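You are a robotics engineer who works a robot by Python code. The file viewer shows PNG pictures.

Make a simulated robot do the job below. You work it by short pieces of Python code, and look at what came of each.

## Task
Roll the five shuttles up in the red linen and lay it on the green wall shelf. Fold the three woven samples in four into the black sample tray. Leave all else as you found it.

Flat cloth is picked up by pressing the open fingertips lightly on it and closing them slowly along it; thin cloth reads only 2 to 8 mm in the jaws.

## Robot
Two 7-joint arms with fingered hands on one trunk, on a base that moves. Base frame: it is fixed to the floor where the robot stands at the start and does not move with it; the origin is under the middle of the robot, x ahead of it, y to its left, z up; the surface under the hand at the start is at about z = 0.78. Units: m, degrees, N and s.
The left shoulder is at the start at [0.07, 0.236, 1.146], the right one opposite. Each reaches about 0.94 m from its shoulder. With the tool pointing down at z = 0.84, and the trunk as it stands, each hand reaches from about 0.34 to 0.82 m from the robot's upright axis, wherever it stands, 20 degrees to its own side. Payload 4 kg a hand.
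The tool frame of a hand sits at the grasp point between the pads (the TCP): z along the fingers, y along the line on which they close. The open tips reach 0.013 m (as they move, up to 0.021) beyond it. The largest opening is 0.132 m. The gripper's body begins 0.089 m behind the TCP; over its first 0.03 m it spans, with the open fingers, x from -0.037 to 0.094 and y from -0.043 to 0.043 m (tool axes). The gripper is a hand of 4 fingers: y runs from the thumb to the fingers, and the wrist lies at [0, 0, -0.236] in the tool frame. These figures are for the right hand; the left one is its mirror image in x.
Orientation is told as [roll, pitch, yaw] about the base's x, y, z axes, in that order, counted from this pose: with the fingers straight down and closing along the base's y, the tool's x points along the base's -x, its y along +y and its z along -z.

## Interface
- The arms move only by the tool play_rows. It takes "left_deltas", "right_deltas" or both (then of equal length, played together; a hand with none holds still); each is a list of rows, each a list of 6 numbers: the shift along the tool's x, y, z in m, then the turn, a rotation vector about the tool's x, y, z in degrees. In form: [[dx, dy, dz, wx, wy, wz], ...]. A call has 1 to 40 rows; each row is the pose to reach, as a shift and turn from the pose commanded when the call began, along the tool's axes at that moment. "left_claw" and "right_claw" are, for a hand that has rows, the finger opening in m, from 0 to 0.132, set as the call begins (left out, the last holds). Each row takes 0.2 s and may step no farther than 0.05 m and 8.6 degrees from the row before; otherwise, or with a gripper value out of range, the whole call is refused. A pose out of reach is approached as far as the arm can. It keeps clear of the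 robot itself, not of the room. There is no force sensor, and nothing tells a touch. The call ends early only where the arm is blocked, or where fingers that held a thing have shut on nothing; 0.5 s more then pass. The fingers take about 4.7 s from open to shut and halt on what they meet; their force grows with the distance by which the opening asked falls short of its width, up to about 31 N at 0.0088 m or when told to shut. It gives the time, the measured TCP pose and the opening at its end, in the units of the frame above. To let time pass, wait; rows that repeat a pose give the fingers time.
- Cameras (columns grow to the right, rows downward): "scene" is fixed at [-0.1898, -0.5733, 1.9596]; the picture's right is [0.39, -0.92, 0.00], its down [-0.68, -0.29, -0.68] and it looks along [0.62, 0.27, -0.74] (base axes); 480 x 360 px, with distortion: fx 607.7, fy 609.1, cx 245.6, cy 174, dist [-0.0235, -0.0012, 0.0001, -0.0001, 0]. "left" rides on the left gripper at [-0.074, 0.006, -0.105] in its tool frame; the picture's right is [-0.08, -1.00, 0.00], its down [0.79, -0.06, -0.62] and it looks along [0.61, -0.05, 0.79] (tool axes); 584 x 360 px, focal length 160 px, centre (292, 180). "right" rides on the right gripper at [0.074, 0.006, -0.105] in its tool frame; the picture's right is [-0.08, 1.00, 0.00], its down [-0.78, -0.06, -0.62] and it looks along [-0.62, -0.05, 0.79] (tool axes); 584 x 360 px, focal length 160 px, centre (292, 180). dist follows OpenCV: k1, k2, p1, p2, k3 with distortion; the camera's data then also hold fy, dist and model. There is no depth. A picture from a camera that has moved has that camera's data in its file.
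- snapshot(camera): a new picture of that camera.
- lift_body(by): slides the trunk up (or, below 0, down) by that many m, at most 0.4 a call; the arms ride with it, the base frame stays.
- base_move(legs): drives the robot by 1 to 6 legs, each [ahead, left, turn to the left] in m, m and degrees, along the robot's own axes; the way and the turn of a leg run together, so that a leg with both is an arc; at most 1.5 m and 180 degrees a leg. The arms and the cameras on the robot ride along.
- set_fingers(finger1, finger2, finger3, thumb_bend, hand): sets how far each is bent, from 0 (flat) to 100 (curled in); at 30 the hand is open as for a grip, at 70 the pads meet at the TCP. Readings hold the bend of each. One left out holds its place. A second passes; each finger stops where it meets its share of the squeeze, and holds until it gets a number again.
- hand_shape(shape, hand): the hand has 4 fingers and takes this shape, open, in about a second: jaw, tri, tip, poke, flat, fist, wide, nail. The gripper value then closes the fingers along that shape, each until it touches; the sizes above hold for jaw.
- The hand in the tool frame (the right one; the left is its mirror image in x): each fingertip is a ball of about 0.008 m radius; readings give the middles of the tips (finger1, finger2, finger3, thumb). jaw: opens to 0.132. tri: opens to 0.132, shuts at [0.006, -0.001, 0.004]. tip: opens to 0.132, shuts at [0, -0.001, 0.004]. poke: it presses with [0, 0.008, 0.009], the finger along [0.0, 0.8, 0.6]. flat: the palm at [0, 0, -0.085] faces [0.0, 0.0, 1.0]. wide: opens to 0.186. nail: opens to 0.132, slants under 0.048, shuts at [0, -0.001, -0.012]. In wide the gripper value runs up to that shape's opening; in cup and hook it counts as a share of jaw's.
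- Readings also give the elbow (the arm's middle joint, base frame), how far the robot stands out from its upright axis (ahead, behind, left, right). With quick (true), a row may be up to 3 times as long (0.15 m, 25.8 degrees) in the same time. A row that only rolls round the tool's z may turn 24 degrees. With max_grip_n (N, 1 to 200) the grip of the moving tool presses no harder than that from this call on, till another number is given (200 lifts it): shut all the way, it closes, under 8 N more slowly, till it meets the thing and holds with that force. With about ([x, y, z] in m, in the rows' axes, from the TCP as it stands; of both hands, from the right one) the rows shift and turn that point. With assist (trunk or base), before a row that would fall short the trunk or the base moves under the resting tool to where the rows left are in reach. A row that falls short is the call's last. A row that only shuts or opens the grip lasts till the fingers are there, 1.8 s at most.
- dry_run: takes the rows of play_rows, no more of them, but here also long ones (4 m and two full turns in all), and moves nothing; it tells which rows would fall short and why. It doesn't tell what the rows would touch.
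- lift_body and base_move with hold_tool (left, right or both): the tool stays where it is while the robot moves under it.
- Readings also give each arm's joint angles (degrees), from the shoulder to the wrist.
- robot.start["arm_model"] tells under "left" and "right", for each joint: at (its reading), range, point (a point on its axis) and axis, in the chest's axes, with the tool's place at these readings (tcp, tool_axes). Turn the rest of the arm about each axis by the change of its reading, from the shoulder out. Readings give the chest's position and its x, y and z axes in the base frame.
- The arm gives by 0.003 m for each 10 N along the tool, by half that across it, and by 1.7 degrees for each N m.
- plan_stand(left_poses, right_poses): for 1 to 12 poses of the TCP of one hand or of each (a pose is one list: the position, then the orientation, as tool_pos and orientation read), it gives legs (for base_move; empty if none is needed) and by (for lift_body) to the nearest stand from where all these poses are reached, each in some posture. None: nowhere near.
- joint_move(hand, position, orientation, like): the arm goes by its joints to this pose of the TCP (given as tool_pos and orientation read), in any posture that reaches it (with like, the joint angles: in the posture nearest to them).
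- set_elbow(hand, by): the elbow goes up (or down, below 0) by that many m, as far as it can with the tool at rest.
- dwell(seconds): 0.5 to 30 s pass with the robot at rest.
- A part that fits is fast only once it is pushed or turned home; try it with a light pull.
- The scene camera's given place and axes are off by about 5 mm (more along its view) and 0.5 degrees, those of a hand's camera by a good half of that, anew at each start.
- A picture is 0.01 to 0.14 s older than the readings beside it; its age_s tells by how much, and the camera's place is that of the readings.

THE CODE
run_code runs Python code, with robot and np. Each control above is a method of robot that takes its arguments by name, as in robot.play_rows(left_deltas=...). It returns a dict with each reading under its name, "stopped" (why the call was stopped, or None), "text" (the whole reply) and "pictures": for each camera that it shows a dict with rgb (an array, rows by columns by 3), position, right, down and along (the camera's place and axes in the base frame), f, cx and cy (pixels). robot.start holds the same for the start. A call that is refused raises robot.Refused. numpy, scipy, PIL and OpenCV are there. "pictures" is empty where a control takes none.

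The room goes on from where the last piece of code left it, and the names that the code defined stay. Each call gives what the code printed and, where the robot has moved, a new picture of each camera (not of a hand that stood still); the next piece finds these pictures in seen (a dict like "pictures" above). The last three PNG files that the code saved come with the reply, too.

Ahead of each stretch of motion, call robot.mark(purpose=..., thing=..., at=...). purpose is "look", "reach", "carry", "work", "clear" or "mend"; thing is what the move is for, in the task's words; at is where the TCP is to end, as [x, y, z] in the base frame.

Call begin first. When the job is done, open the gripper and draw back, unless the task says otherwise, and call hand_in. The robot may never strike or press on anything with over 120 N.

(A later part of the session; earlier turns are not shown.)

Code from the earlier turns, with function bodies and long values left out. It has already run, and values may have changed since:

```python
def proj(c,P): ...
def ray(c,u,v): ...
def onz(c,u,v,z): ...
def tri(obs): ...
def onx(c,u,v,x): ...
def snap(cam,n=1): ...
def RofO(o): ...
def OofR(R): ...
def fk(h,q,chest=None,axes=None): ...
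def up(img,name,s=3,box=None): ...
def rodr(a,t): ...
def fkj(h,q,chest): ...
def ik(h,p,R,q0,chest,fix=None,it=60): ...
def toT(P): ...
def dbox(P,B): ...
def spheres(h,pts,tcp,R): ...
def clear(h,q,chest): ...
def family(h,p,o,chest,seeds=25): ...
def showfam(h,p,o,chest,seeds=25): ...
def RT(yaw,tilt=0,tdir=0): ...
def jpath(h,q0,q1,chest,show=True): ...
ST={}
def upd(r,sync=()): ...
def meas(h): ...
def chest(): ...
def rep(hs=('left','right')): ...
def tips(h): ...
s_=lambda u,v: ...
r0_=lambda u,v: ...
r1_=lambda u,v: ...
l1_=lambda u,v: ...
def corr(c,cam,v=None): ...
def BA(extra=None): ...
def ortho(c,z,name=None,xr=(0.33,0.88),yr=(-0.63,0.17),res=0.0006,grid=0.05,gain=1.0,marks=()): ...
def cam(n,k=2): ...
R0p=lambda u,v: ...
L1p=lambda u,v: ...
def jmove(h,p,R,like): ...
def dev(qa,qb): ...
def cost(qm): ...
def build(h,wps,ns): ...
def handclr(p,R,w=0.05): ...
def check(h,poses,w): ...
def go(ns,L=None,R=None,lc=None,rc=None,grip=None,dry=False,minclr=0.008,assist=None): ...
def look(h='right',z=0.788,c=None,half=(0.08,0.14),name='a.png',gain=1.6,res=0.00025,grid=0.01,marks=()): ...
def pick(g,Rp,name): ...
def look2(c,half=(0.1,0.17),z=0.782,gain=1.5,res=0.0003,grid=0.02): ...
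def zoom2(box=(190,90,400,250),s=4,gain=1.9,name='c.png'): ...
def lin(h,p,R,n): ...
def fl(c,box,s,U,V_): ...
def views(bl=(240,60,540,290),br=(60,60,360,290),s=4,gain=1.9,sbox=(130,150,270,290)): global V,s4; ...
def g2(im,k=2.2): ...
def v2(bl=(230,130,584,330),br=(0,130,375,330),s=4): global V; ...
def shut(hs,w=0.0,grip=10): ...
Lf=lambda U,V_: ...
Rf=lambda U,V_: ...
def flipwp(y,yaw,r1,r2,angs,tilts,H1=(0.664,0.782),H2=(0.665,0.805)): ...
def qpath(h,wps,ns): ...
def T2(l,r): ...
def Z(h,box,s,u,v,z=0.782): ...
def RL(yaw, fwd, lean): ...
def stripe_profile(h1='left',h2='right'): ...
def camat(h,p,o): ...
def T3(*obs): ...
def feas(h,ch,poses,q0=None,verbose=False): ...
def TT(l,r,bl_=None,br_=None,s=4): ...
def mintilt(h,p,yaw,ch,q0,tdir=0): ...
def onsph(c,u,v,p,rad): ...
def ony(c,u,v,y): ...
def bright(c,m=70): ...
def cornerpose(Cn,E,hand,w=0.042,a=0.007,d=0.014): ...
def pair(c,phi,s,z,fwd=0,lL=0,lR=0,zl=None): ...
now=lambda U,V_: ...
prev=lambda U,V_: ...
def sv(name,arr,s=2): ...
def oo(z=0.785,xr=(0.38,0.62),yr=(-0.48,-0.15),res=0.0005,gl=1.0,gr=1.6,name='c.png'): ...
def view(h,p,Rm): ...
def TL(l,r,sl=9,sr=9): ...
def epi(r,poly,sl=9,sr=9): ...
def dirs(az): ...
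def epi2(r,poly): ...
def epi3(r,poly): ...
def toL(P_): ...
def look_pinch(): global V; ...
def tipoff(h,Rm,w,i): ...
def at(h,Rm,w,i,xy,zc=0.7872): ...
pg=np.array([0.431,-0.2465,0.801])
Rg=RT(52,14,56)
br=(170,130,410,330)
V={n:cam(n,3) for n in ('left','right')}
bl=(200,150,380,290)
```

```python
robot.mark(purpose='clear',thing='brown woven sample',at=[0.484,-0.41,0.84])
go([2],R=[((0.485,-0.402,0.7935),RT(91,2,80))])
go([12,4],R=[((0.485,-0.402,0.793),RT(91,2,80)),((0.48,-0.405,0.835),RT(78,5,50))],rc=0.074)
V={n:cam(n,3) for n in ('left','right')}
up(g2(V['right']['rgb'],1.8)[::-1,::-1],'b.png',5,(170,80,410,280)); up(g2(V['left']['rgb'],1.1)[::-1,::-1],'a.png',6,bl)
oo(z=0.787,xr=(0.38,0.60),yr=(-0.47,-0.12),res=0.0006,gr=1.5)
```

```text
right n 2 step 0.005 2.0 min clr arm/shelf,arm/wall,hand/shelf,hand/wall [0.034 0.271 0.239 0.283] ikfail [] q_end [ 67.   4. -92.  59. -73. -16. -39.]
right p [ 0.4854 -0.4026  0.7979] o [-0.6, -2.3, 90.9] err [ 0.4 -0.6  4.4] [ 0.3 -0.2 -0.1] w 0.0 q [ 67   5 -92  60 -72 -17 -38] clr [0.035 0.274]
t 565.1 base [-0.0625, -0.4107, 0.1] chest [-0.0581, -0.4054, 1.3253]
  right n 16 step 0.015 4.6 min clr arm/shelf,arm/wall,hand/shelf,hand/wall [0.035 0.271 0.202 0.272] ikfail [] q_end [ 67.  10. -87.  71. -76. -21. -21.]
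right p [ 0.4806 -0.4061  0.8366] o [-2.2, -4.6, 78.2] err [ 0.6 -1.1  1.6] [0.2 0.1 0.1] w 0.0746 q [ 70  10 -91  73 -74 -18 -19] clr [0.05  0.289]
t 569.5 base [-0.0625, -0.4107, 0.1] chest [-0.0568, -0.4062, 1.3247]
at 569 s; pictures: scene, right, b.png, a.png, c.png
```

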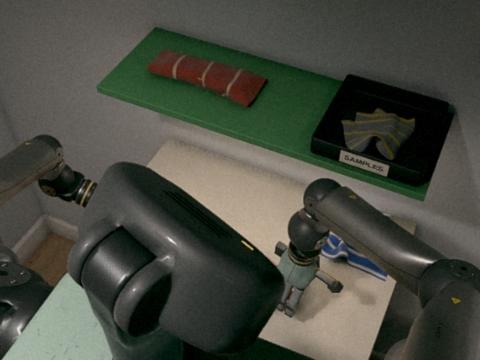

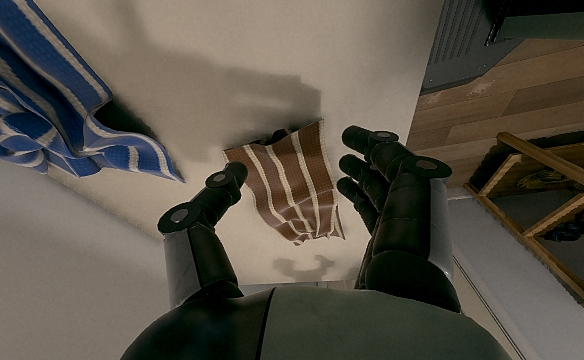

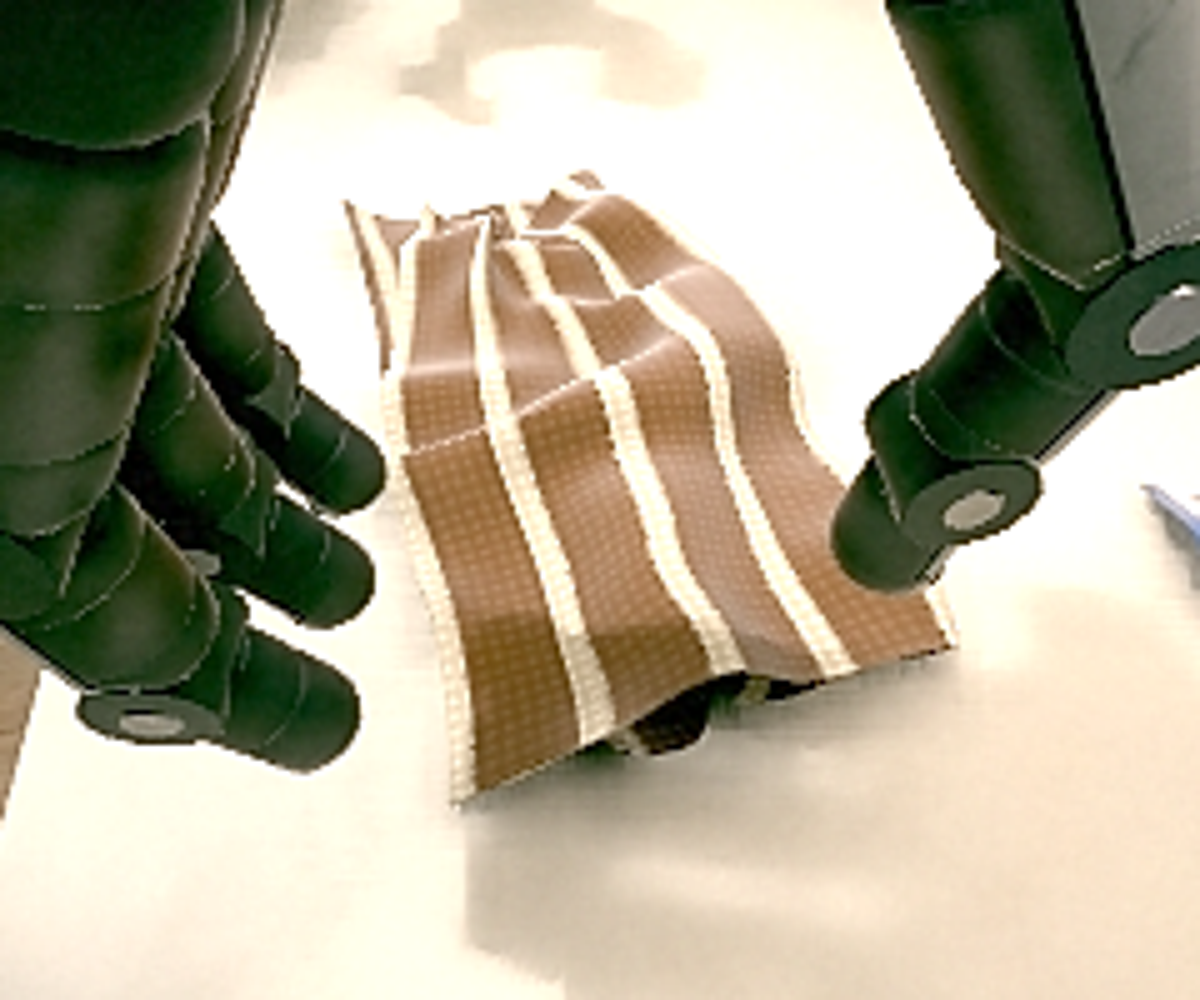

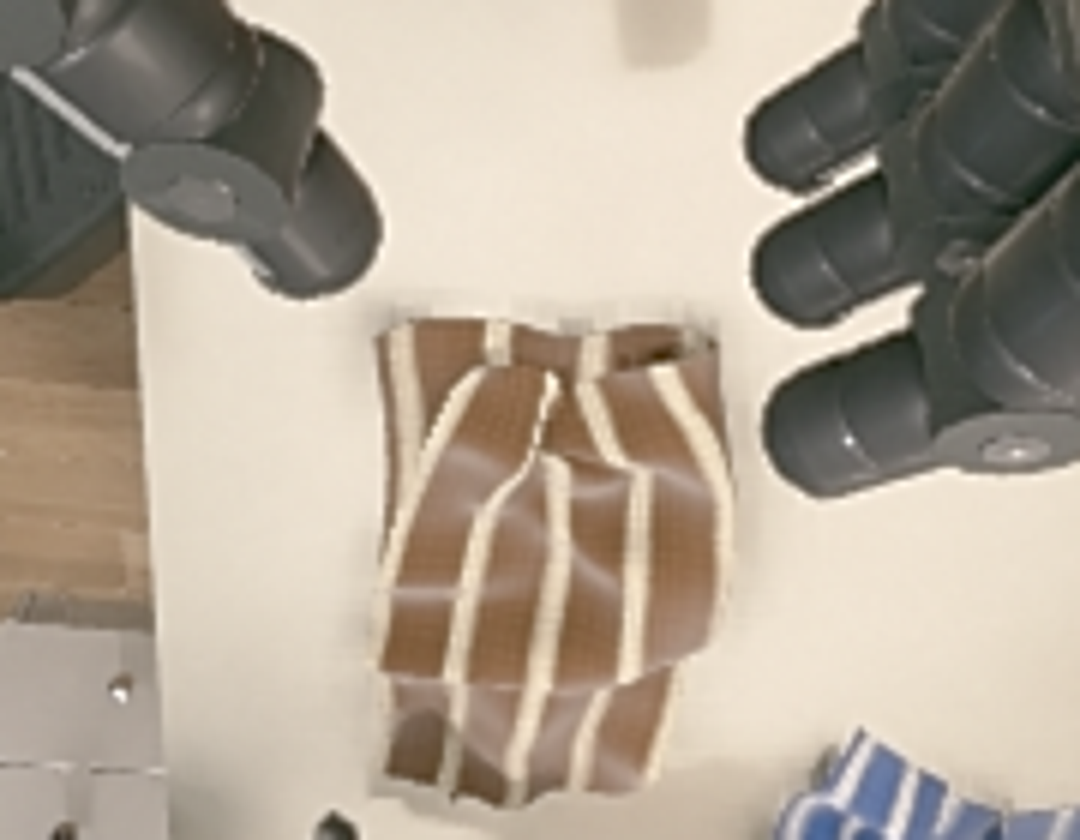

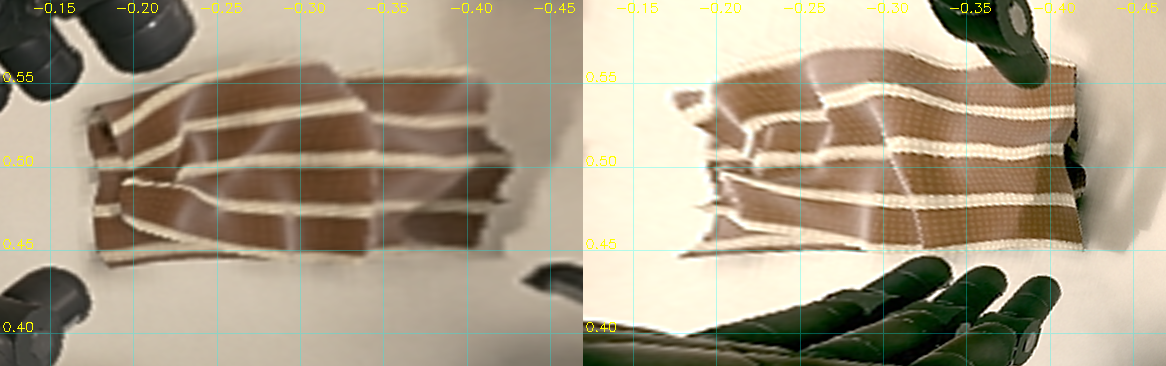

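```python
S=cam('scene',6)
up(g2(S['rgb'],2.6),'c.png',8,(310,70,460,190))
c_=dict(S); c_['rgb']=g2(S['rgb'],2.6); ortho(c_,1.16,'b.png',xr=(0.56,0.81),yr=(-0.61,-0.36),res=0.0003)
```

```text
at 569 s; pictures: c.png, b.png
```

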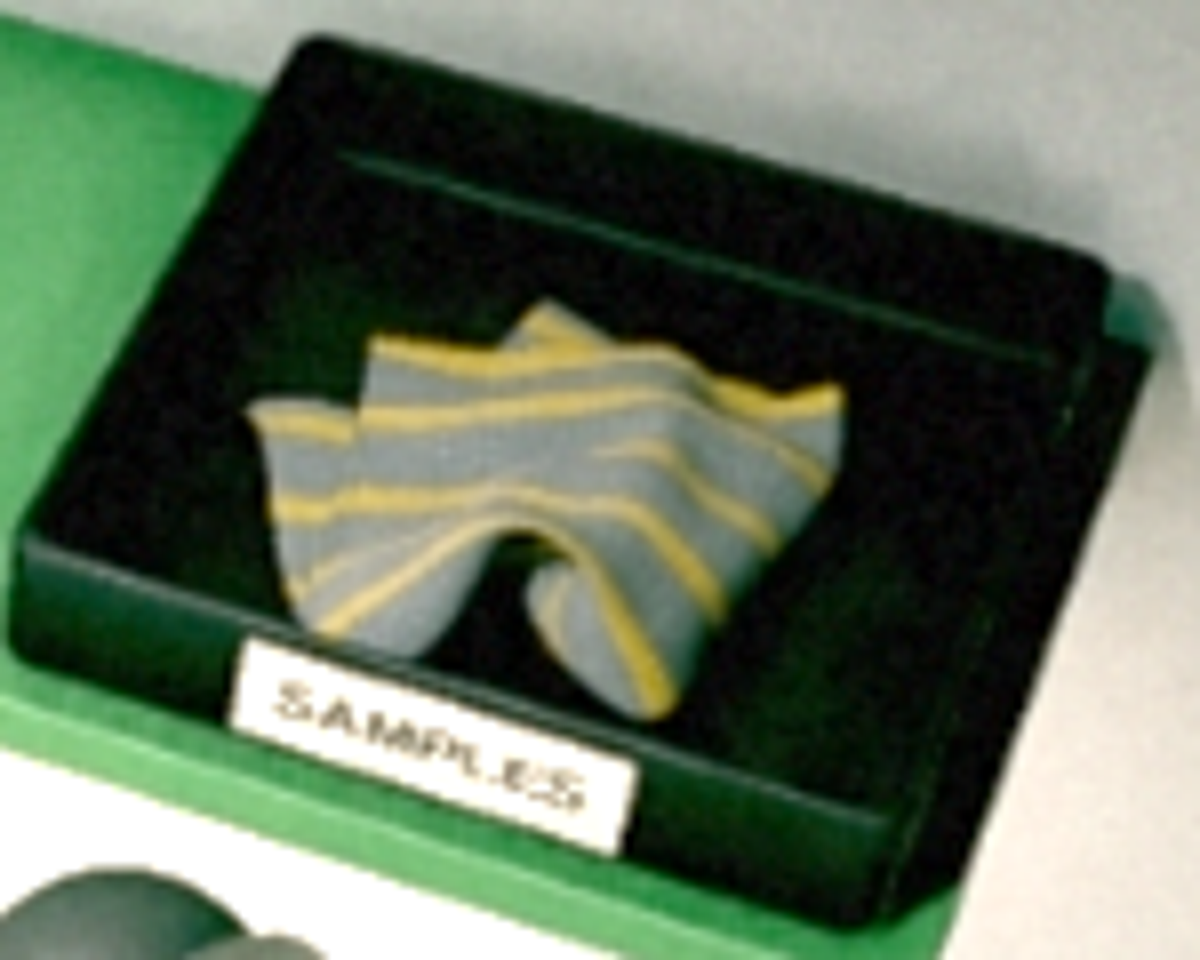

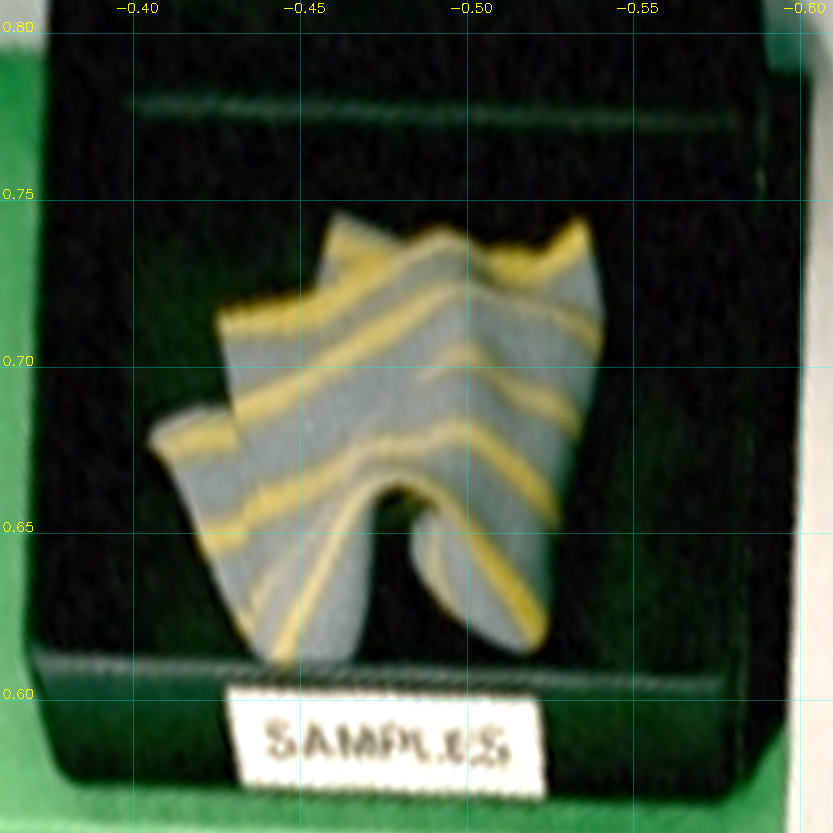

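```python
ch=np.array([-0.057,-0.407,1.46])
q0=[10,10,-10,100,0,-80,60]
for yaw,path in ((-90,[(0.655,1.42),(0.655,1.37),(0.71,1.31),(0.76,1.26),(0.71,1.23),(0.662,1.165),(0.662,1.21)]),(90,[(0.60,1.42),(0.745,1.42),(0.745,1.37),(0.69,1.31),(0.64,1.26),(0.69,1.23),(0.735,1.165)])):
    q0_=[10,10,-10,100,0,-80,60 if yaw<0 else -110]
    print(yaw,[(x,z,mintilt('right',(x,-0.485,z),yaw,ch,q0_)) for x,z in path])
for t in (60,70,80,90):
    print(t,feas('right',[-0.057,-0.407,1.405],[((0.49,-0.62,0.785),RT(0,t,90))],q0=[40,40,-60,60,-70,-20,20]),feas('right',[-0.057,-0.407,1.46],[((0.49,-0.62,0.785),RT(0,t,90))],q0=[40,40,-60,60,-70,-20,20]),feas('right',[-0.057,-0.407,1.325],[((0.49,-0.62,0.785),RT(0,t,90))],q0=[40,40,-60,60,-70,-20,20]))
print(robot.start['arm_model']['right'])
```

```text
-90 [(0.655, 1.42, (0, 90)), (0.655, 1.37, (0, 90)), (0.71, 1.31, (5, 90)), (0.76, 1.26, (15, 90)), (0.71, 1.23, (5, 90)), (0.662, 1.165, (0, 90)), (0.662, 1.21, (0, 90))]
90 [(0.6, 1.42, (50, 90)), (0.745, 1.42, (20, 90)), (0.745, 1.37, (15, 90)), (0.69, 1.31, (0, 90)), (0.64, 1.26, (20, 90)), (0.69, 1.23, (0, 90)), (0.735, 1.165, (10, 90))]
60 ['NO 0.236 q4 3 q6 80'] ['NO 0.235 q4 3 q6 78'] ['ok 0.220 q4 23 q6 60']
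70 ['NO 0.256 q4 3 q6 87'] ['NO 0.251 q4 6 q6 83'] ['ok 0.238 q4 13 q6 85']
80 ['NO 0.267 q4 3 q6 94'] ['NO 0.247 q4 3 q6 92'] ['NO 0.277 q4 3 q6 97']
90 ['NO 0.263 q4 3 q6 101'] ['NO 0.242 q4 3 q6 99'] ['NO 0.288 q4 3 q6 104']
{'at': [-12.84, 124.94, 4.49, 101.78, -71.45, 30.3, 22.36], 'range': [[-66.0, 170.0], [-23.0, 147.0], [-147.0, 147.0], [2.0, 144.0], [-84.0, 84.0], [-115.0, 115.0], [-172.0, 172.0]], 'point': [[0.0664, -0.1602, 0.0008], [0.0664, -0.2334, 0.0009], [0.0795, -0.3187, 0.0593], [0.141, -0.5164, 0.1907], [0.4146, -0.4822, 0.1321], [0.4305, -0.5196, 0.0649], [0.431, -0.5202, 0.0099]], 'axis': [[0.0, -1.0, 0.0018], [-0.9757, 0.0004, 0.2191], [0.1255, -0.8187, 0.5604], [0.1028, 0.5725, 0.8134], [0.3243, -0.7924, 0.5167], [0.9242, 0.3819, 0.0056], [0.0105, -0.0109, -0.9999]], 'slides': [False, False, False, False, False, False, False], 'tcp': [0.4329, -0.5221, -0.1715], 'tool_axes': [[-0.9999, -0.0016, -0.0105], [-0.0015, 0.9999, -0.0109], [0.0105, -0.0109, -0.9999]]}
at 569 s; pictures: none, as the robot has not moved
```

```python
poses=[((0.50,-0.35,0.793),RT(80,2,80)),((0.50,-0.45,0.793),RT(85,2,80)),((0.50,-0.56,0.793),RT(88,2,80)),((0.495,-0.62,0.84),RT(60,25,80)),((0.49,-0.68,0.83),RT(30,50,85)),((0.49,-0.68,0.80),RT(10,75,88)),((0.495,-0.66,0.78),RT(0,88,88)),((0.50,-0.615,0.78),RT(0,88,88))]
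for cz in (1.28,1.24,1.2,1.16):
    q=np.array(ST['right_joint angles'],float); out=[]
    for p,Rm in poses:
        q2,ok=ik('right',np.array(p),Rm,q,np.array([-0.057,-0.407,cz]),it=200); c=clear('right',q2,np.array([-0.057,-0.407,cz]))
        out.append((ok,round(c[0],3),q2.round().astype(int).tolist())); q=q2
    print(cz); [print('  ',o) for o in out]
```

```text
1.28
   (True, np.float64(0.026), [72, -5, -93, 50, -75, -11, -26])
   (True, np.float64(0.022), [72, 12, -93, 67, -75, -13, -31])
   (True, np.float64(0.02), [72, 27, -93, 77, -74, -11, -40])
   (True, np.float64(0.118), [64, 51, -79, 88, -63, 3, -28])
   (True, np.float64(0.244), [54, 54, -72, 67, -59, 35, -20])
   (True, np.float64(0.28), [55, 31, -104, 18, -45, 93, -7])
   (False, np.float64(0.307), [44, 22, -90, 3, 0, 106, 42])
   (False, np.float64(0.291), [44, 18, -90, 3, 0, 102, 42])
1.24
   (True, np.float64(0.026), [75, -3, -91, 55, -79, -11, -23])
   (True, np.float64(0.022), [75, 13, -90, 72, -80, -12, -28])
   (True, np.float64(0.02), [75, 29, -90, 80, -79, -11, -38])
   (True, np.float64(0.118), [67, 52, -76, 91, -68, 3, -25])
   (True, np.float64(0.244), [55, 58, -69, 73, -62, 34, -17])
   (True, np.float64(0.294), [60, 37, -99, 30, -61, 85, -18])
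   (True, np.float64(0.309), [49, 26, -95, 10, -18, 104, 28])
   (True, np.float64(0.276), [51, 21, -98, 8, -37, 103, 10])
1.2
   (True, np.float64(0.028), [79, -2, -90, 59, -83, -9, -19])
   (True, np.float64(0.025), [79, 14, -90, 75, -83, -9, -25])
   (True, np.float64(0.022), [79, 30, -89, 84, -82, -8, -35])
   (True, np.float64(0.118), [71, 53, -76, 94, -71, 5, -21])
   (True, np.float64(0.244), [58, 61, -69, 78, -63, 34, -13])
   (True, np.float64(0.308), [60, 45, -87, 42, -68, 75, -17])
   (True, np.float64(0.307), [56, 32, -101, 22, -50, 102, 0])
   (True, np.float64(0.287), [56, 29, -95, 24, -60, 95, -7])
1.16
   (True, np.float64(0.036), [86, -1, -94, 64, -83, -2, -15])
   (True, np.float64(0.032), [86, 15, -93, 79, -83, -3, -21])
   (True, np.float64(0.028), [86, 31, -93, 87, -82, -2, -31])
   (True, np.float64(0.118), [79, 55, -81, 97, -71, 10, -17])
   (True, np.float64(0.244), [66, 64, -75, 83, -61, 37, -7])
   (True, np.float64(0.308), [60, 53, -80, 56, -62, 68, -6])
   (True, np.float64(0.334), [59, 41, -92, 38, -57, 91, -2])
   (True, np.float64(0.318), [55, 39, -80, 40, -66, 81, -6])
at 569 s; pictures: none, as the robot has not moved
```

```python
Lw=[((0.44,-0.12,0.985),RT(243,48,-50)),((0.39,-0.20,1.09),RT(200,48,-8))]
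Rw=[((0.492,-0.37,0.83),RT(84,5,50)),((0.501,-0.345,0.812),RT(89,3,60))]
go([9,9],L=Lw,R=Rw,rc=0.055,dry=True)
```

```text
left n 18 step 0.021 9.4 min clr arm/shelf,arm/wall,hand/shelf,hand/wall [0.13  0.324 0.134 0.309] ikfail [13, 14, 15, 16, 17] q_end [ 70.  61. -67. 143. -83. -42.  93.]
  right n 18 step 0.006 0.9 min clr arm/shelf,arm/wall,hand/shelf,hand/wall [0.03  0.269 0.202 0.26 ] ikfail [] q_end [ 71.  -6. -97.  48. -71. -11. -36.]
DRY: left hand would fall short: row 14, 15, 16, 17, 18 (row 14: joint 4, 5 at its end (1 is at the shoulder); short by 0.006 m and 2.0 degrees; the last pose is in reach with the trunk moved by -0.3 m; with assist the robot looks for a place from which the rows are in reach)
left fingertips at the last pose, as now bent (base frame): [[0.385, -0.242, 1.083], [0.4, -0.233, 1.098], [0.415, -0.224, 1.114], [0.386, -0.171, 1.077]]
right fingertips at the last pose, as now bent (base frame): [[0.456, -0.368, 0.805], [0.457, -0.345, 0.806], [0.457, -0.322, 0.808], [0.549, -0.347, 0.81]]
at 569 s; pictures: scene
```

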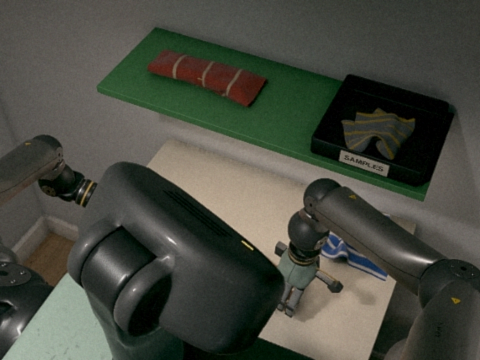

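```python
Lw=[((0.465,-0.125,0.93),RT(243,44,-52)),((0.46,-0.19,0.95),RT(208,36,-12))]
go([9,9],L=Lw,R=Rw,rc=0.055,dry=True)
```

```text
left n 18 step 0.010 7.9 min clr arm/shelf,arm/wall,hand/shelf,hand/wall [0.128 0.323 0.145 0.305] ikfail [] q_end [ 43.  60. -57. 127. -62. -47.  69.]
  right n 18 step 0.006 0.9 min clr arm/shelf,arm/wall,hand/shelf,hand/wall [0.03  0.269 0.202 0.26 ] ikfail [] q_end [ 71.  -6. -97.  48. -71. -11. -36.]
at 569 s; pictures: scene
```

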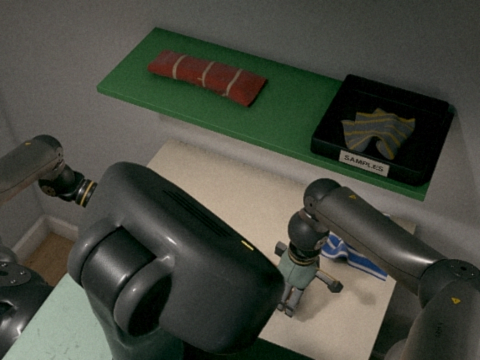

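```python
robot.mark(purpose='work',thing='brown woven sample',at=[0.50,-0.565,0.793])
Lw=[((0.468,-0.115,0.925),RT(249,48,-58)),((0.465,-0.14,0.936),RT(236,42,-44)),((0.46,-0.20,0.95),RT(208,36,-12))]
Rw=[((0.499,-0.358,0.815),RT(89,3,70)),((0.50,-0.355,0.7932),RT(90,1,80)),((0.497,-0.565,0.7932),RT(90,1,80))]
go([7,3,12],L=Lw,R=Rw,rc=0.055)
V={n:cam(n,3) for n in ('left','right')}
up(g2(V['right']['rgb'],1.8)[::-1,::-1],'b.png',5,(170,80,410,300))
oo(z=0.782,xr=(0.38,0.62),yr=(-0.68,-0.33),res=0.0006,gr=1.8)
```

```text
left n 22 step 0.010 8.3 min clr arm/shelf,arm/wall,hand/shelf,hand/wall [0.13  0.324 0.146 0.304] ikfail [] q_end [ 42.  57. -55. 127. -65. -48.  71.]
  right n 22 step 0.026 2.2 min clr arm/shelf,arm/wall,hand/shelf,hand/wall [0.022 0.259 0.202 0.254] ikfail [] q_end [ 70.  25. -97.  72. -69. -11. -44.]
left p [ 0.4601 -0.2013  0.9504] o [25.2, 26.5, -145.7] err [ 0.1 -1.3  0.4] [-0.3  0.1  0.2] w 0.0498 q [ 42  58 -56 127 -64 -48  71] clr [0.158 0.372]
right p [ 0.4975 -0.5649  0.7958] o [0.2, -1.0, 90.0] err [0.5 0.1 2.6] [0.  0.4 0. ] w 0.0551 q [ 70  25 -96  72 -69 -12 -45] clr [0.02  0.258]
t 574.9 base [-0.0625, -0.4107, 0.1] chest [-0.0579, -0.4072, 1.3248]
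at 575 s; pictures: scene, right, left, b.png, c.png
```

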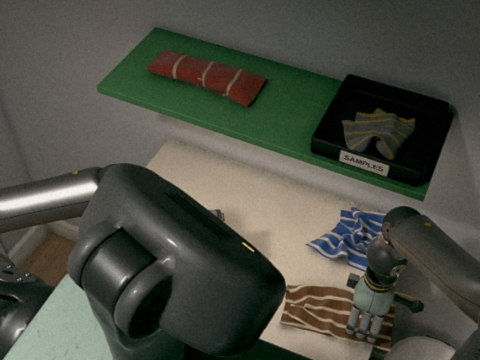

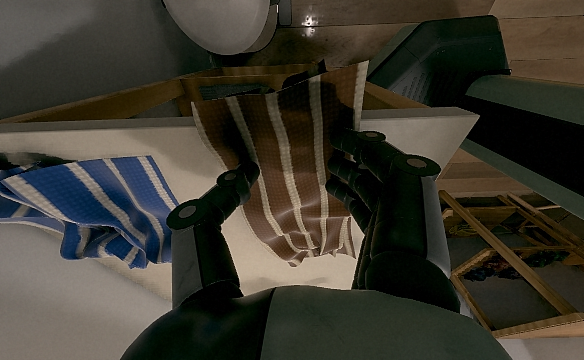

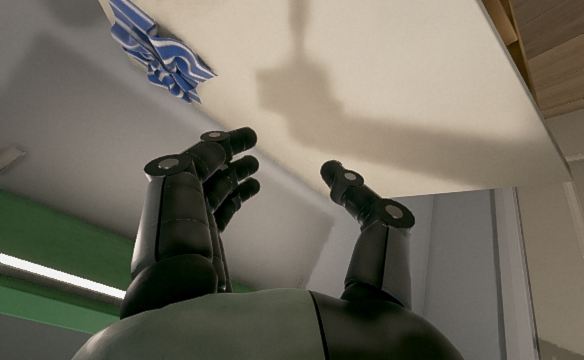

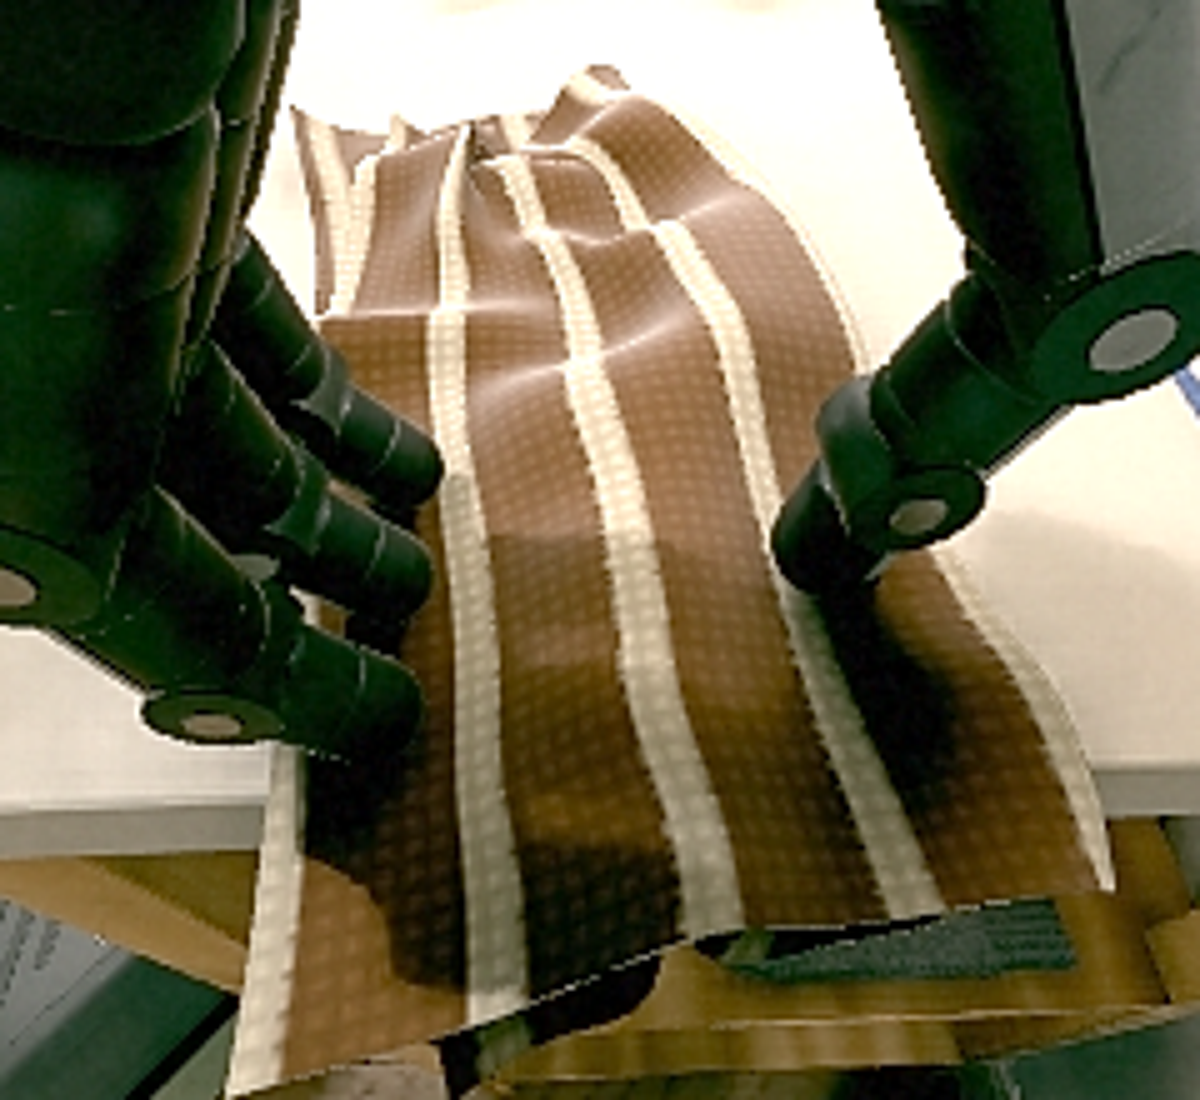

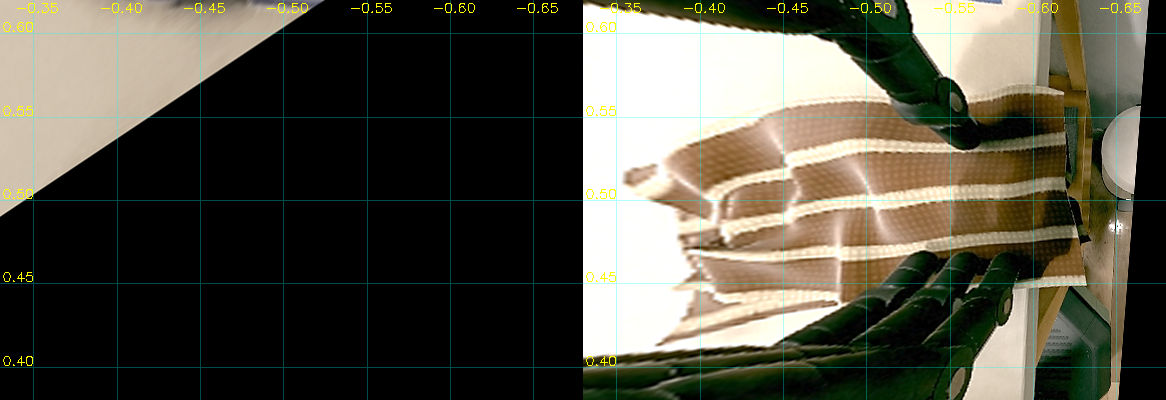

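```python
Rw=[((0.497,-0.582,0.794),RT(90,1,80)),((0.495,-0.595,0.83),RT(84,8,80)),((0.49,-0.66,0.84),RT(50,30,82)),((0.495,-0.69,0.825),RT(18,50,86))]
robot.mark(purpose='reach',thing='brown woven sample',at=[0.51,-0.63,0.78])
go([3,3,7,7],R=Rw,rc=0.055)
```

```text
right n 20 step 0.017 7.3 min clr arm/shelf,arm/wall,hand/shelf,hand/wall [0.022 0.259 0.197 0.259] ikfail [] q_end [ 54.  47. -77.  53. -60.  40. -16.]
right p [ 0.4953 -0.6928  0.8256] o [47.9, -16.9, 10.8] err [ 0.3 -2.8  0.6] [ 0.1 -0.2  0.3] w 0.0549 q [ 54  47 -77  53 -60  40 -17] clr [0.249 0.268]
t 579.4 base [-0.0625, -0.4107, 0.1] chest [-0.0577, -0.4088, 1.3259]
at 579 s; pictures: scene, right
```

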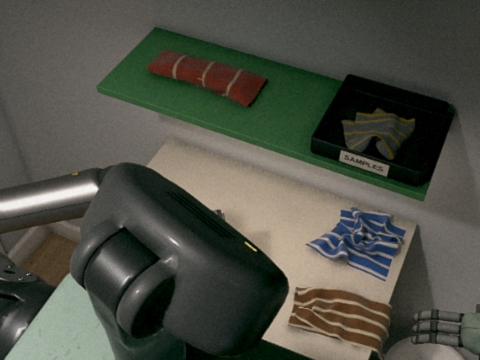

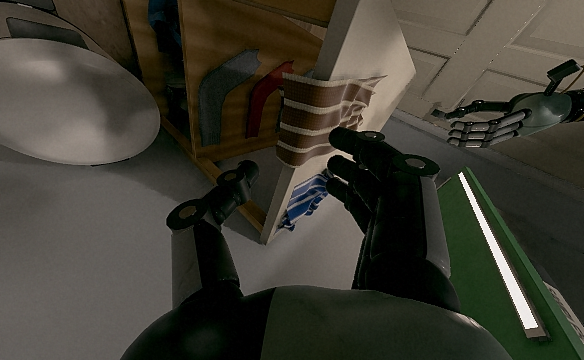

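```python
Vold=dict(V); Vold['right']=cam('right',3)
r=upd(robot.base_move(legs=[[0.085,-0.10,0]],hold_tool='right'),sync=('left',)); rep()
Rw=[((0.503,-0.68,0.79),RT(4,75,88)),((0.508,-0.668,0.772),RT(0,88,88))]
go([6,4],R=Rw,dry=True)
up(g2(Vold['right']['rgb'],2.0),'a.png',6,(240,50,400,200))
```

```text
left p [ 0.5425 -0.3029  0.9509] o [25.1, 27.0, -145.9] err [0. 0. 0.] [0. 0. 0.] w 0.0498 q [ 42  58 -56 127 -63 -49  70] clr [0.088 0.286]
right p [ 0.4922 -0.6929  0.8253] o [47.9, -16.9, 10.7] err [-2.8 -2.9  0.3] [ 0.1 -0.2  0.2] w 0.0549 q [ 36  56 -64  88 -47  21   0] clr [0.25 0.27]
t 582.5 base [0.0188, -0.5101, -0.2] chest [0.0247, -0.5088, 1.3256]
  right n 10 step 0.008 6.5 min clr arm/shelf,arm/wall,hand/shelf,hand/wall [0.255 0.253 0.245 0.261] ikfail [] q_end [ 40.  21. -91.  16. -30.  93.   8.]
at 582 s; pictures: scene, right, left, a.png
```

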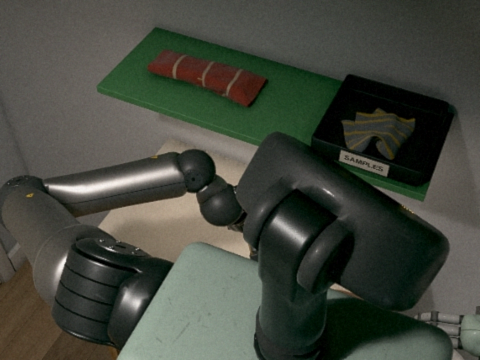

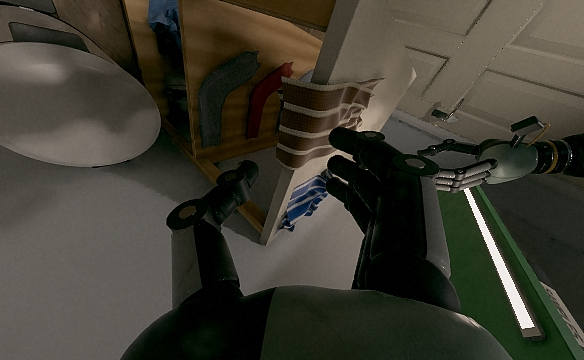

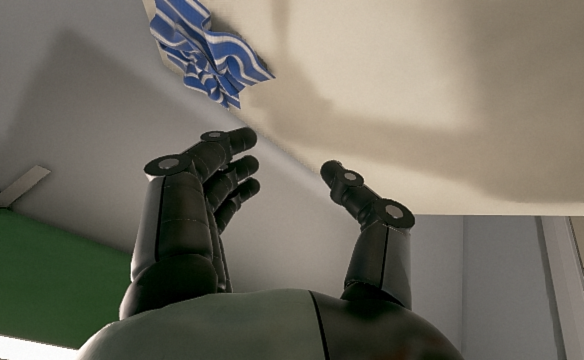

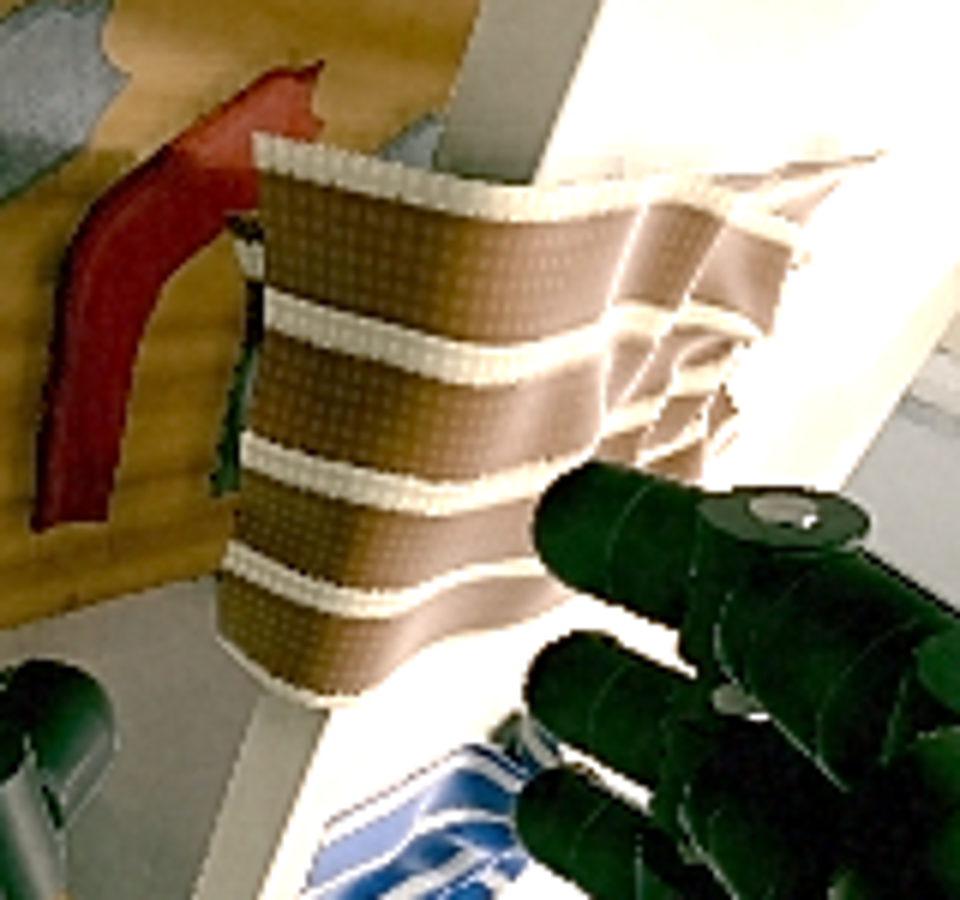

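```python
upd({},sync=('right',)); Vold['right']=cam('right',3)
go([6,4],R=Rw)
V={n:cam(n,3) for n in ('right',)}
bo=(240,50,400,200); br=(220,40,400,220)
up(g2(Vold['right']['rgb'],2.0),'a.png',6,bo); up(g2(V['right']['rgb'],2.5),'b.png',6,br)
print(tips('right').round(4))
```

```text
right n 10 step 0.009 6.5 min clr arm/shelf,arm/wall,hand/shelf,hand/wall [0.258 0.253 0.247 0.261] ikfail [] q_end [ 40.  21. -91.  16. -30.  93.   8.]
right p [ 0.5089 -0.6673  0.7714] o [88.0, -2.1, -1.7] err [ 0.9  0.7 -0.6] [-0.  -0.1  0.2] w 0.0549 q [ 40  21 -92  16 -27  93  10] clr [0.3  0.25]
t 584.8 base [0.0187, -0.5099, -0.2] chest [0.0245, -0.5069, 1.3259]
[[ 0.4845 -0.6603  0.8056]
 [ 0.5072 -0.6607  0.8067]
 [ 0.531  -0.6617  0.807 ]
 [ 0.5103 -0.6644  0.7344]]
at 585 s; pictures: scene, right, a.png, b.png
```

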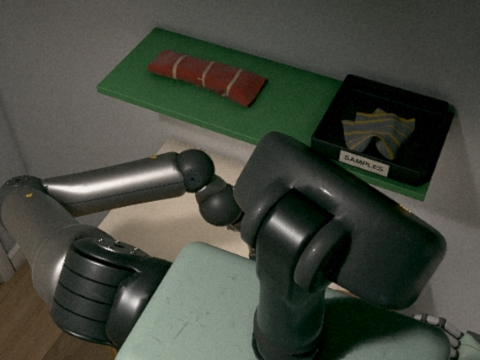

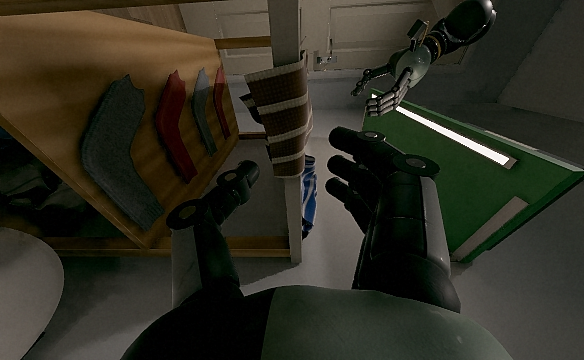

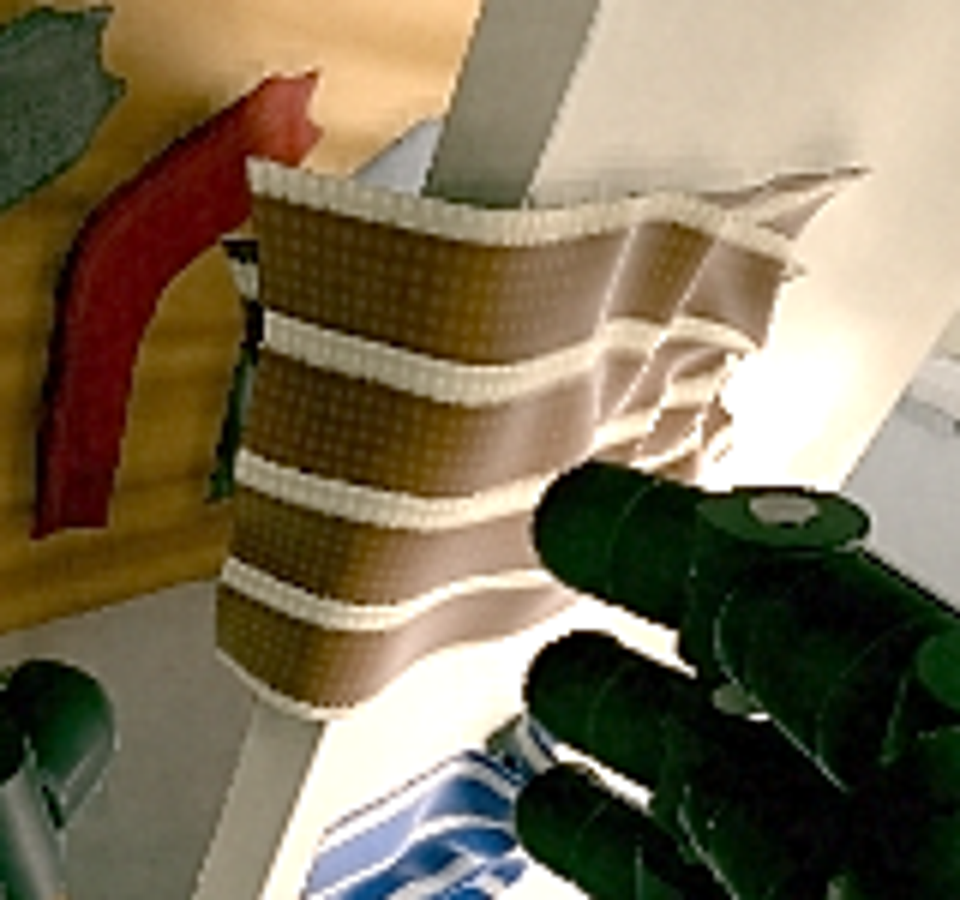

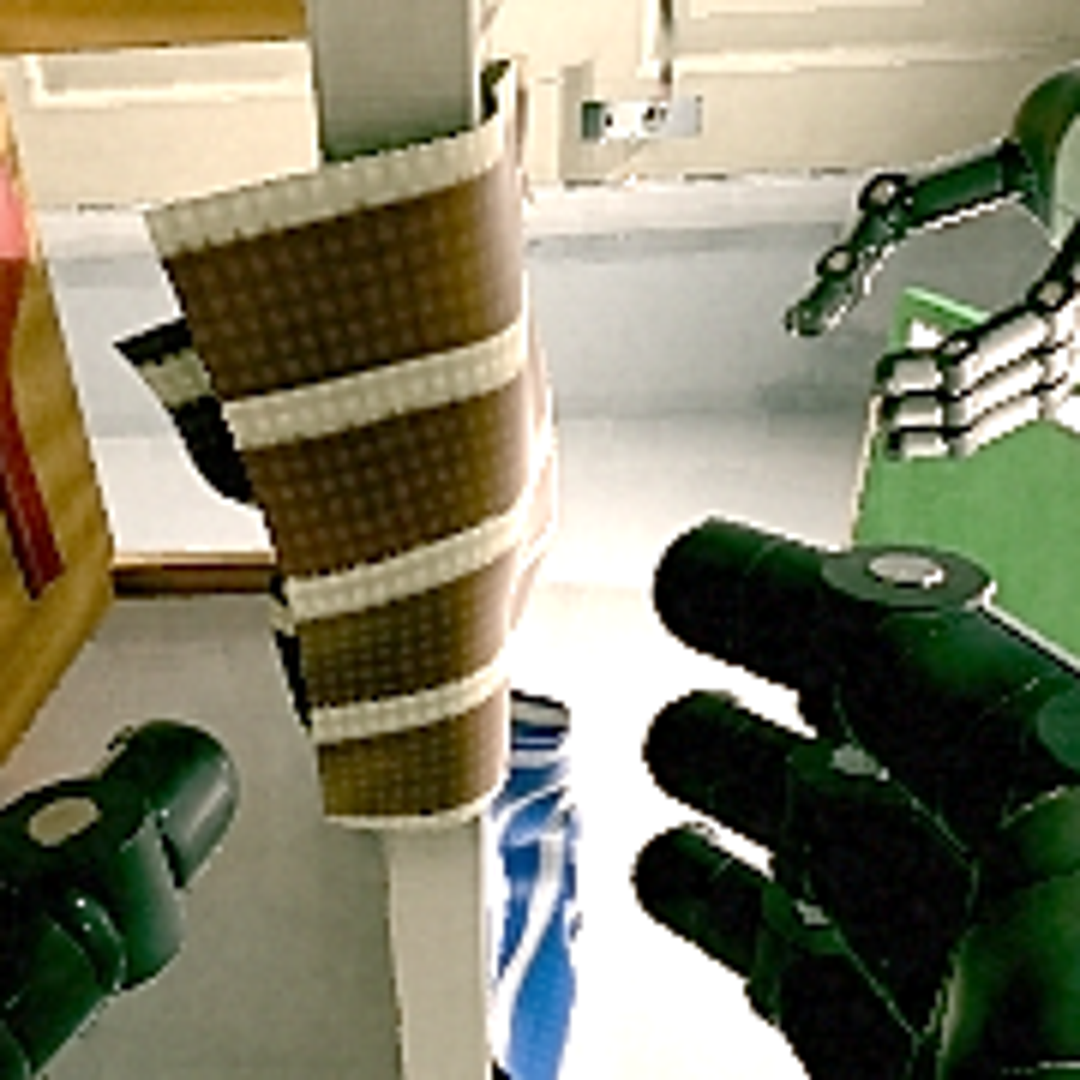

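```python
def raw(c,box,s,u,v): return (c,box[0]+u/s,box[1]+v/s)
for nm,a,b in [('D',(247,157),(144,211)),('s8',(262,327),(232,425)),('s7',(237,467),(291,600)),('s6',(222,568),(314,727)),('fold',(218,655),(326,822)),('B',(221,240),(114,345))]:
    print(nm,T3(raw(Vold['right'],bo,6,*a),raw(V['right'],br,6,*b)))
# table side: top edge line and bottom edge line as planes through each camera
def plane(c,box,s,p1,p2):
    o=np.array(c['position']); ds=[]
    for p in(p1,p2):
        _,a,b=raw(c,box,s,*p); d=ray(c,a,b); ds.append(d[1] if isinstance(d,tuple) else d)
    n=np.cross(*ds); n/=np.linalg.norm(n); return n,n@o
for nm,A,B in [('top',((600,0),(265,899)),((478,20),(492,1070))),('bot',((485,0),(192,899)),((308,20),(402,1070)))]:
    n1,d1=plane(Vold['right'],bo,6,*A); n2,d2=plane(V['right'],br,6,*B)
    print(nm,np.linalg.solve(np.array([n1,n2,[1,0,0]]),[d1,d2,0.51]).round(4))
```

```text
D (array([ 0.4477, -0.627 ,  0.7335]), array([0.0007, 0.0007]))
s8 (array([ 0.4771, -0.6169,  0.7376]), array([0.001, 0.001]))
s7 (array([ 0.5045, -0.6222,  0.7439]), array([0.0014, 0.0014]))
s6 (array([ 0.5314, -0.6193,  0.744 ]), array([0.0012, 0.0012]))
fold (array([ 0.5626, -0.6091,  0.7415]), array([0.0013, 0.0013]))
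B (array([ 0.4653, -0.6175,  0.7224]), array([0.0011, 0.0011]))
top [ 0.51   -0.5999  0.7767]
bot [ 0.51   -0.5982  0.7523]
at 585 s; pictures: none, as the robot has not moved
```

```python
Rg=RT(0,88,88)
robot.mark(purpose='reach',thing='brown woven sample',at=[0.513,-0.622,0.785])
go([3,3],R=[((0.511,-0.642,0.766),Rg),((0.513,-0.607,0.768),Rg)],rc=0.066)
V={n:cam(n,2) for n in ('right',)}; up(g2(V['right']['rgb'],2.5),'a.png',5,(200,40,400,240)); print(tips('right').round(4))
```

```text
right n 6 step 0.015 0.0 min clr arm/shelf,arm/wall,hand/shelf,hand/wall [0.282 0.25  0.306 0.258] ikfail [] q_end [ 40.  18. -87.  20. -36.  85.   4.]
right p [ 0.5137 -0.6057  0.7671] o [88.0, -2.1, -1.8] err [ 0.7  1.3 -0.9] [-0.  -0.1  0.1] w 0.065 q [ 40  20 -86  24 -30  83   8] clr [0.286 0.248]
t 586.3 base [0.0187, -0.5099, -0.2] chest [0.0245, -0.5068, 1.3259]
[[ 0.4901 -0.5989  0.8071]
 [ 0.5123 -0.5996  0.8075]
 [ 0.5351 -0.5999  0.8093]
 [ 0.5158 -0.6032  0.7252]]
at 586 s; pictures: scene, right, a.png
```

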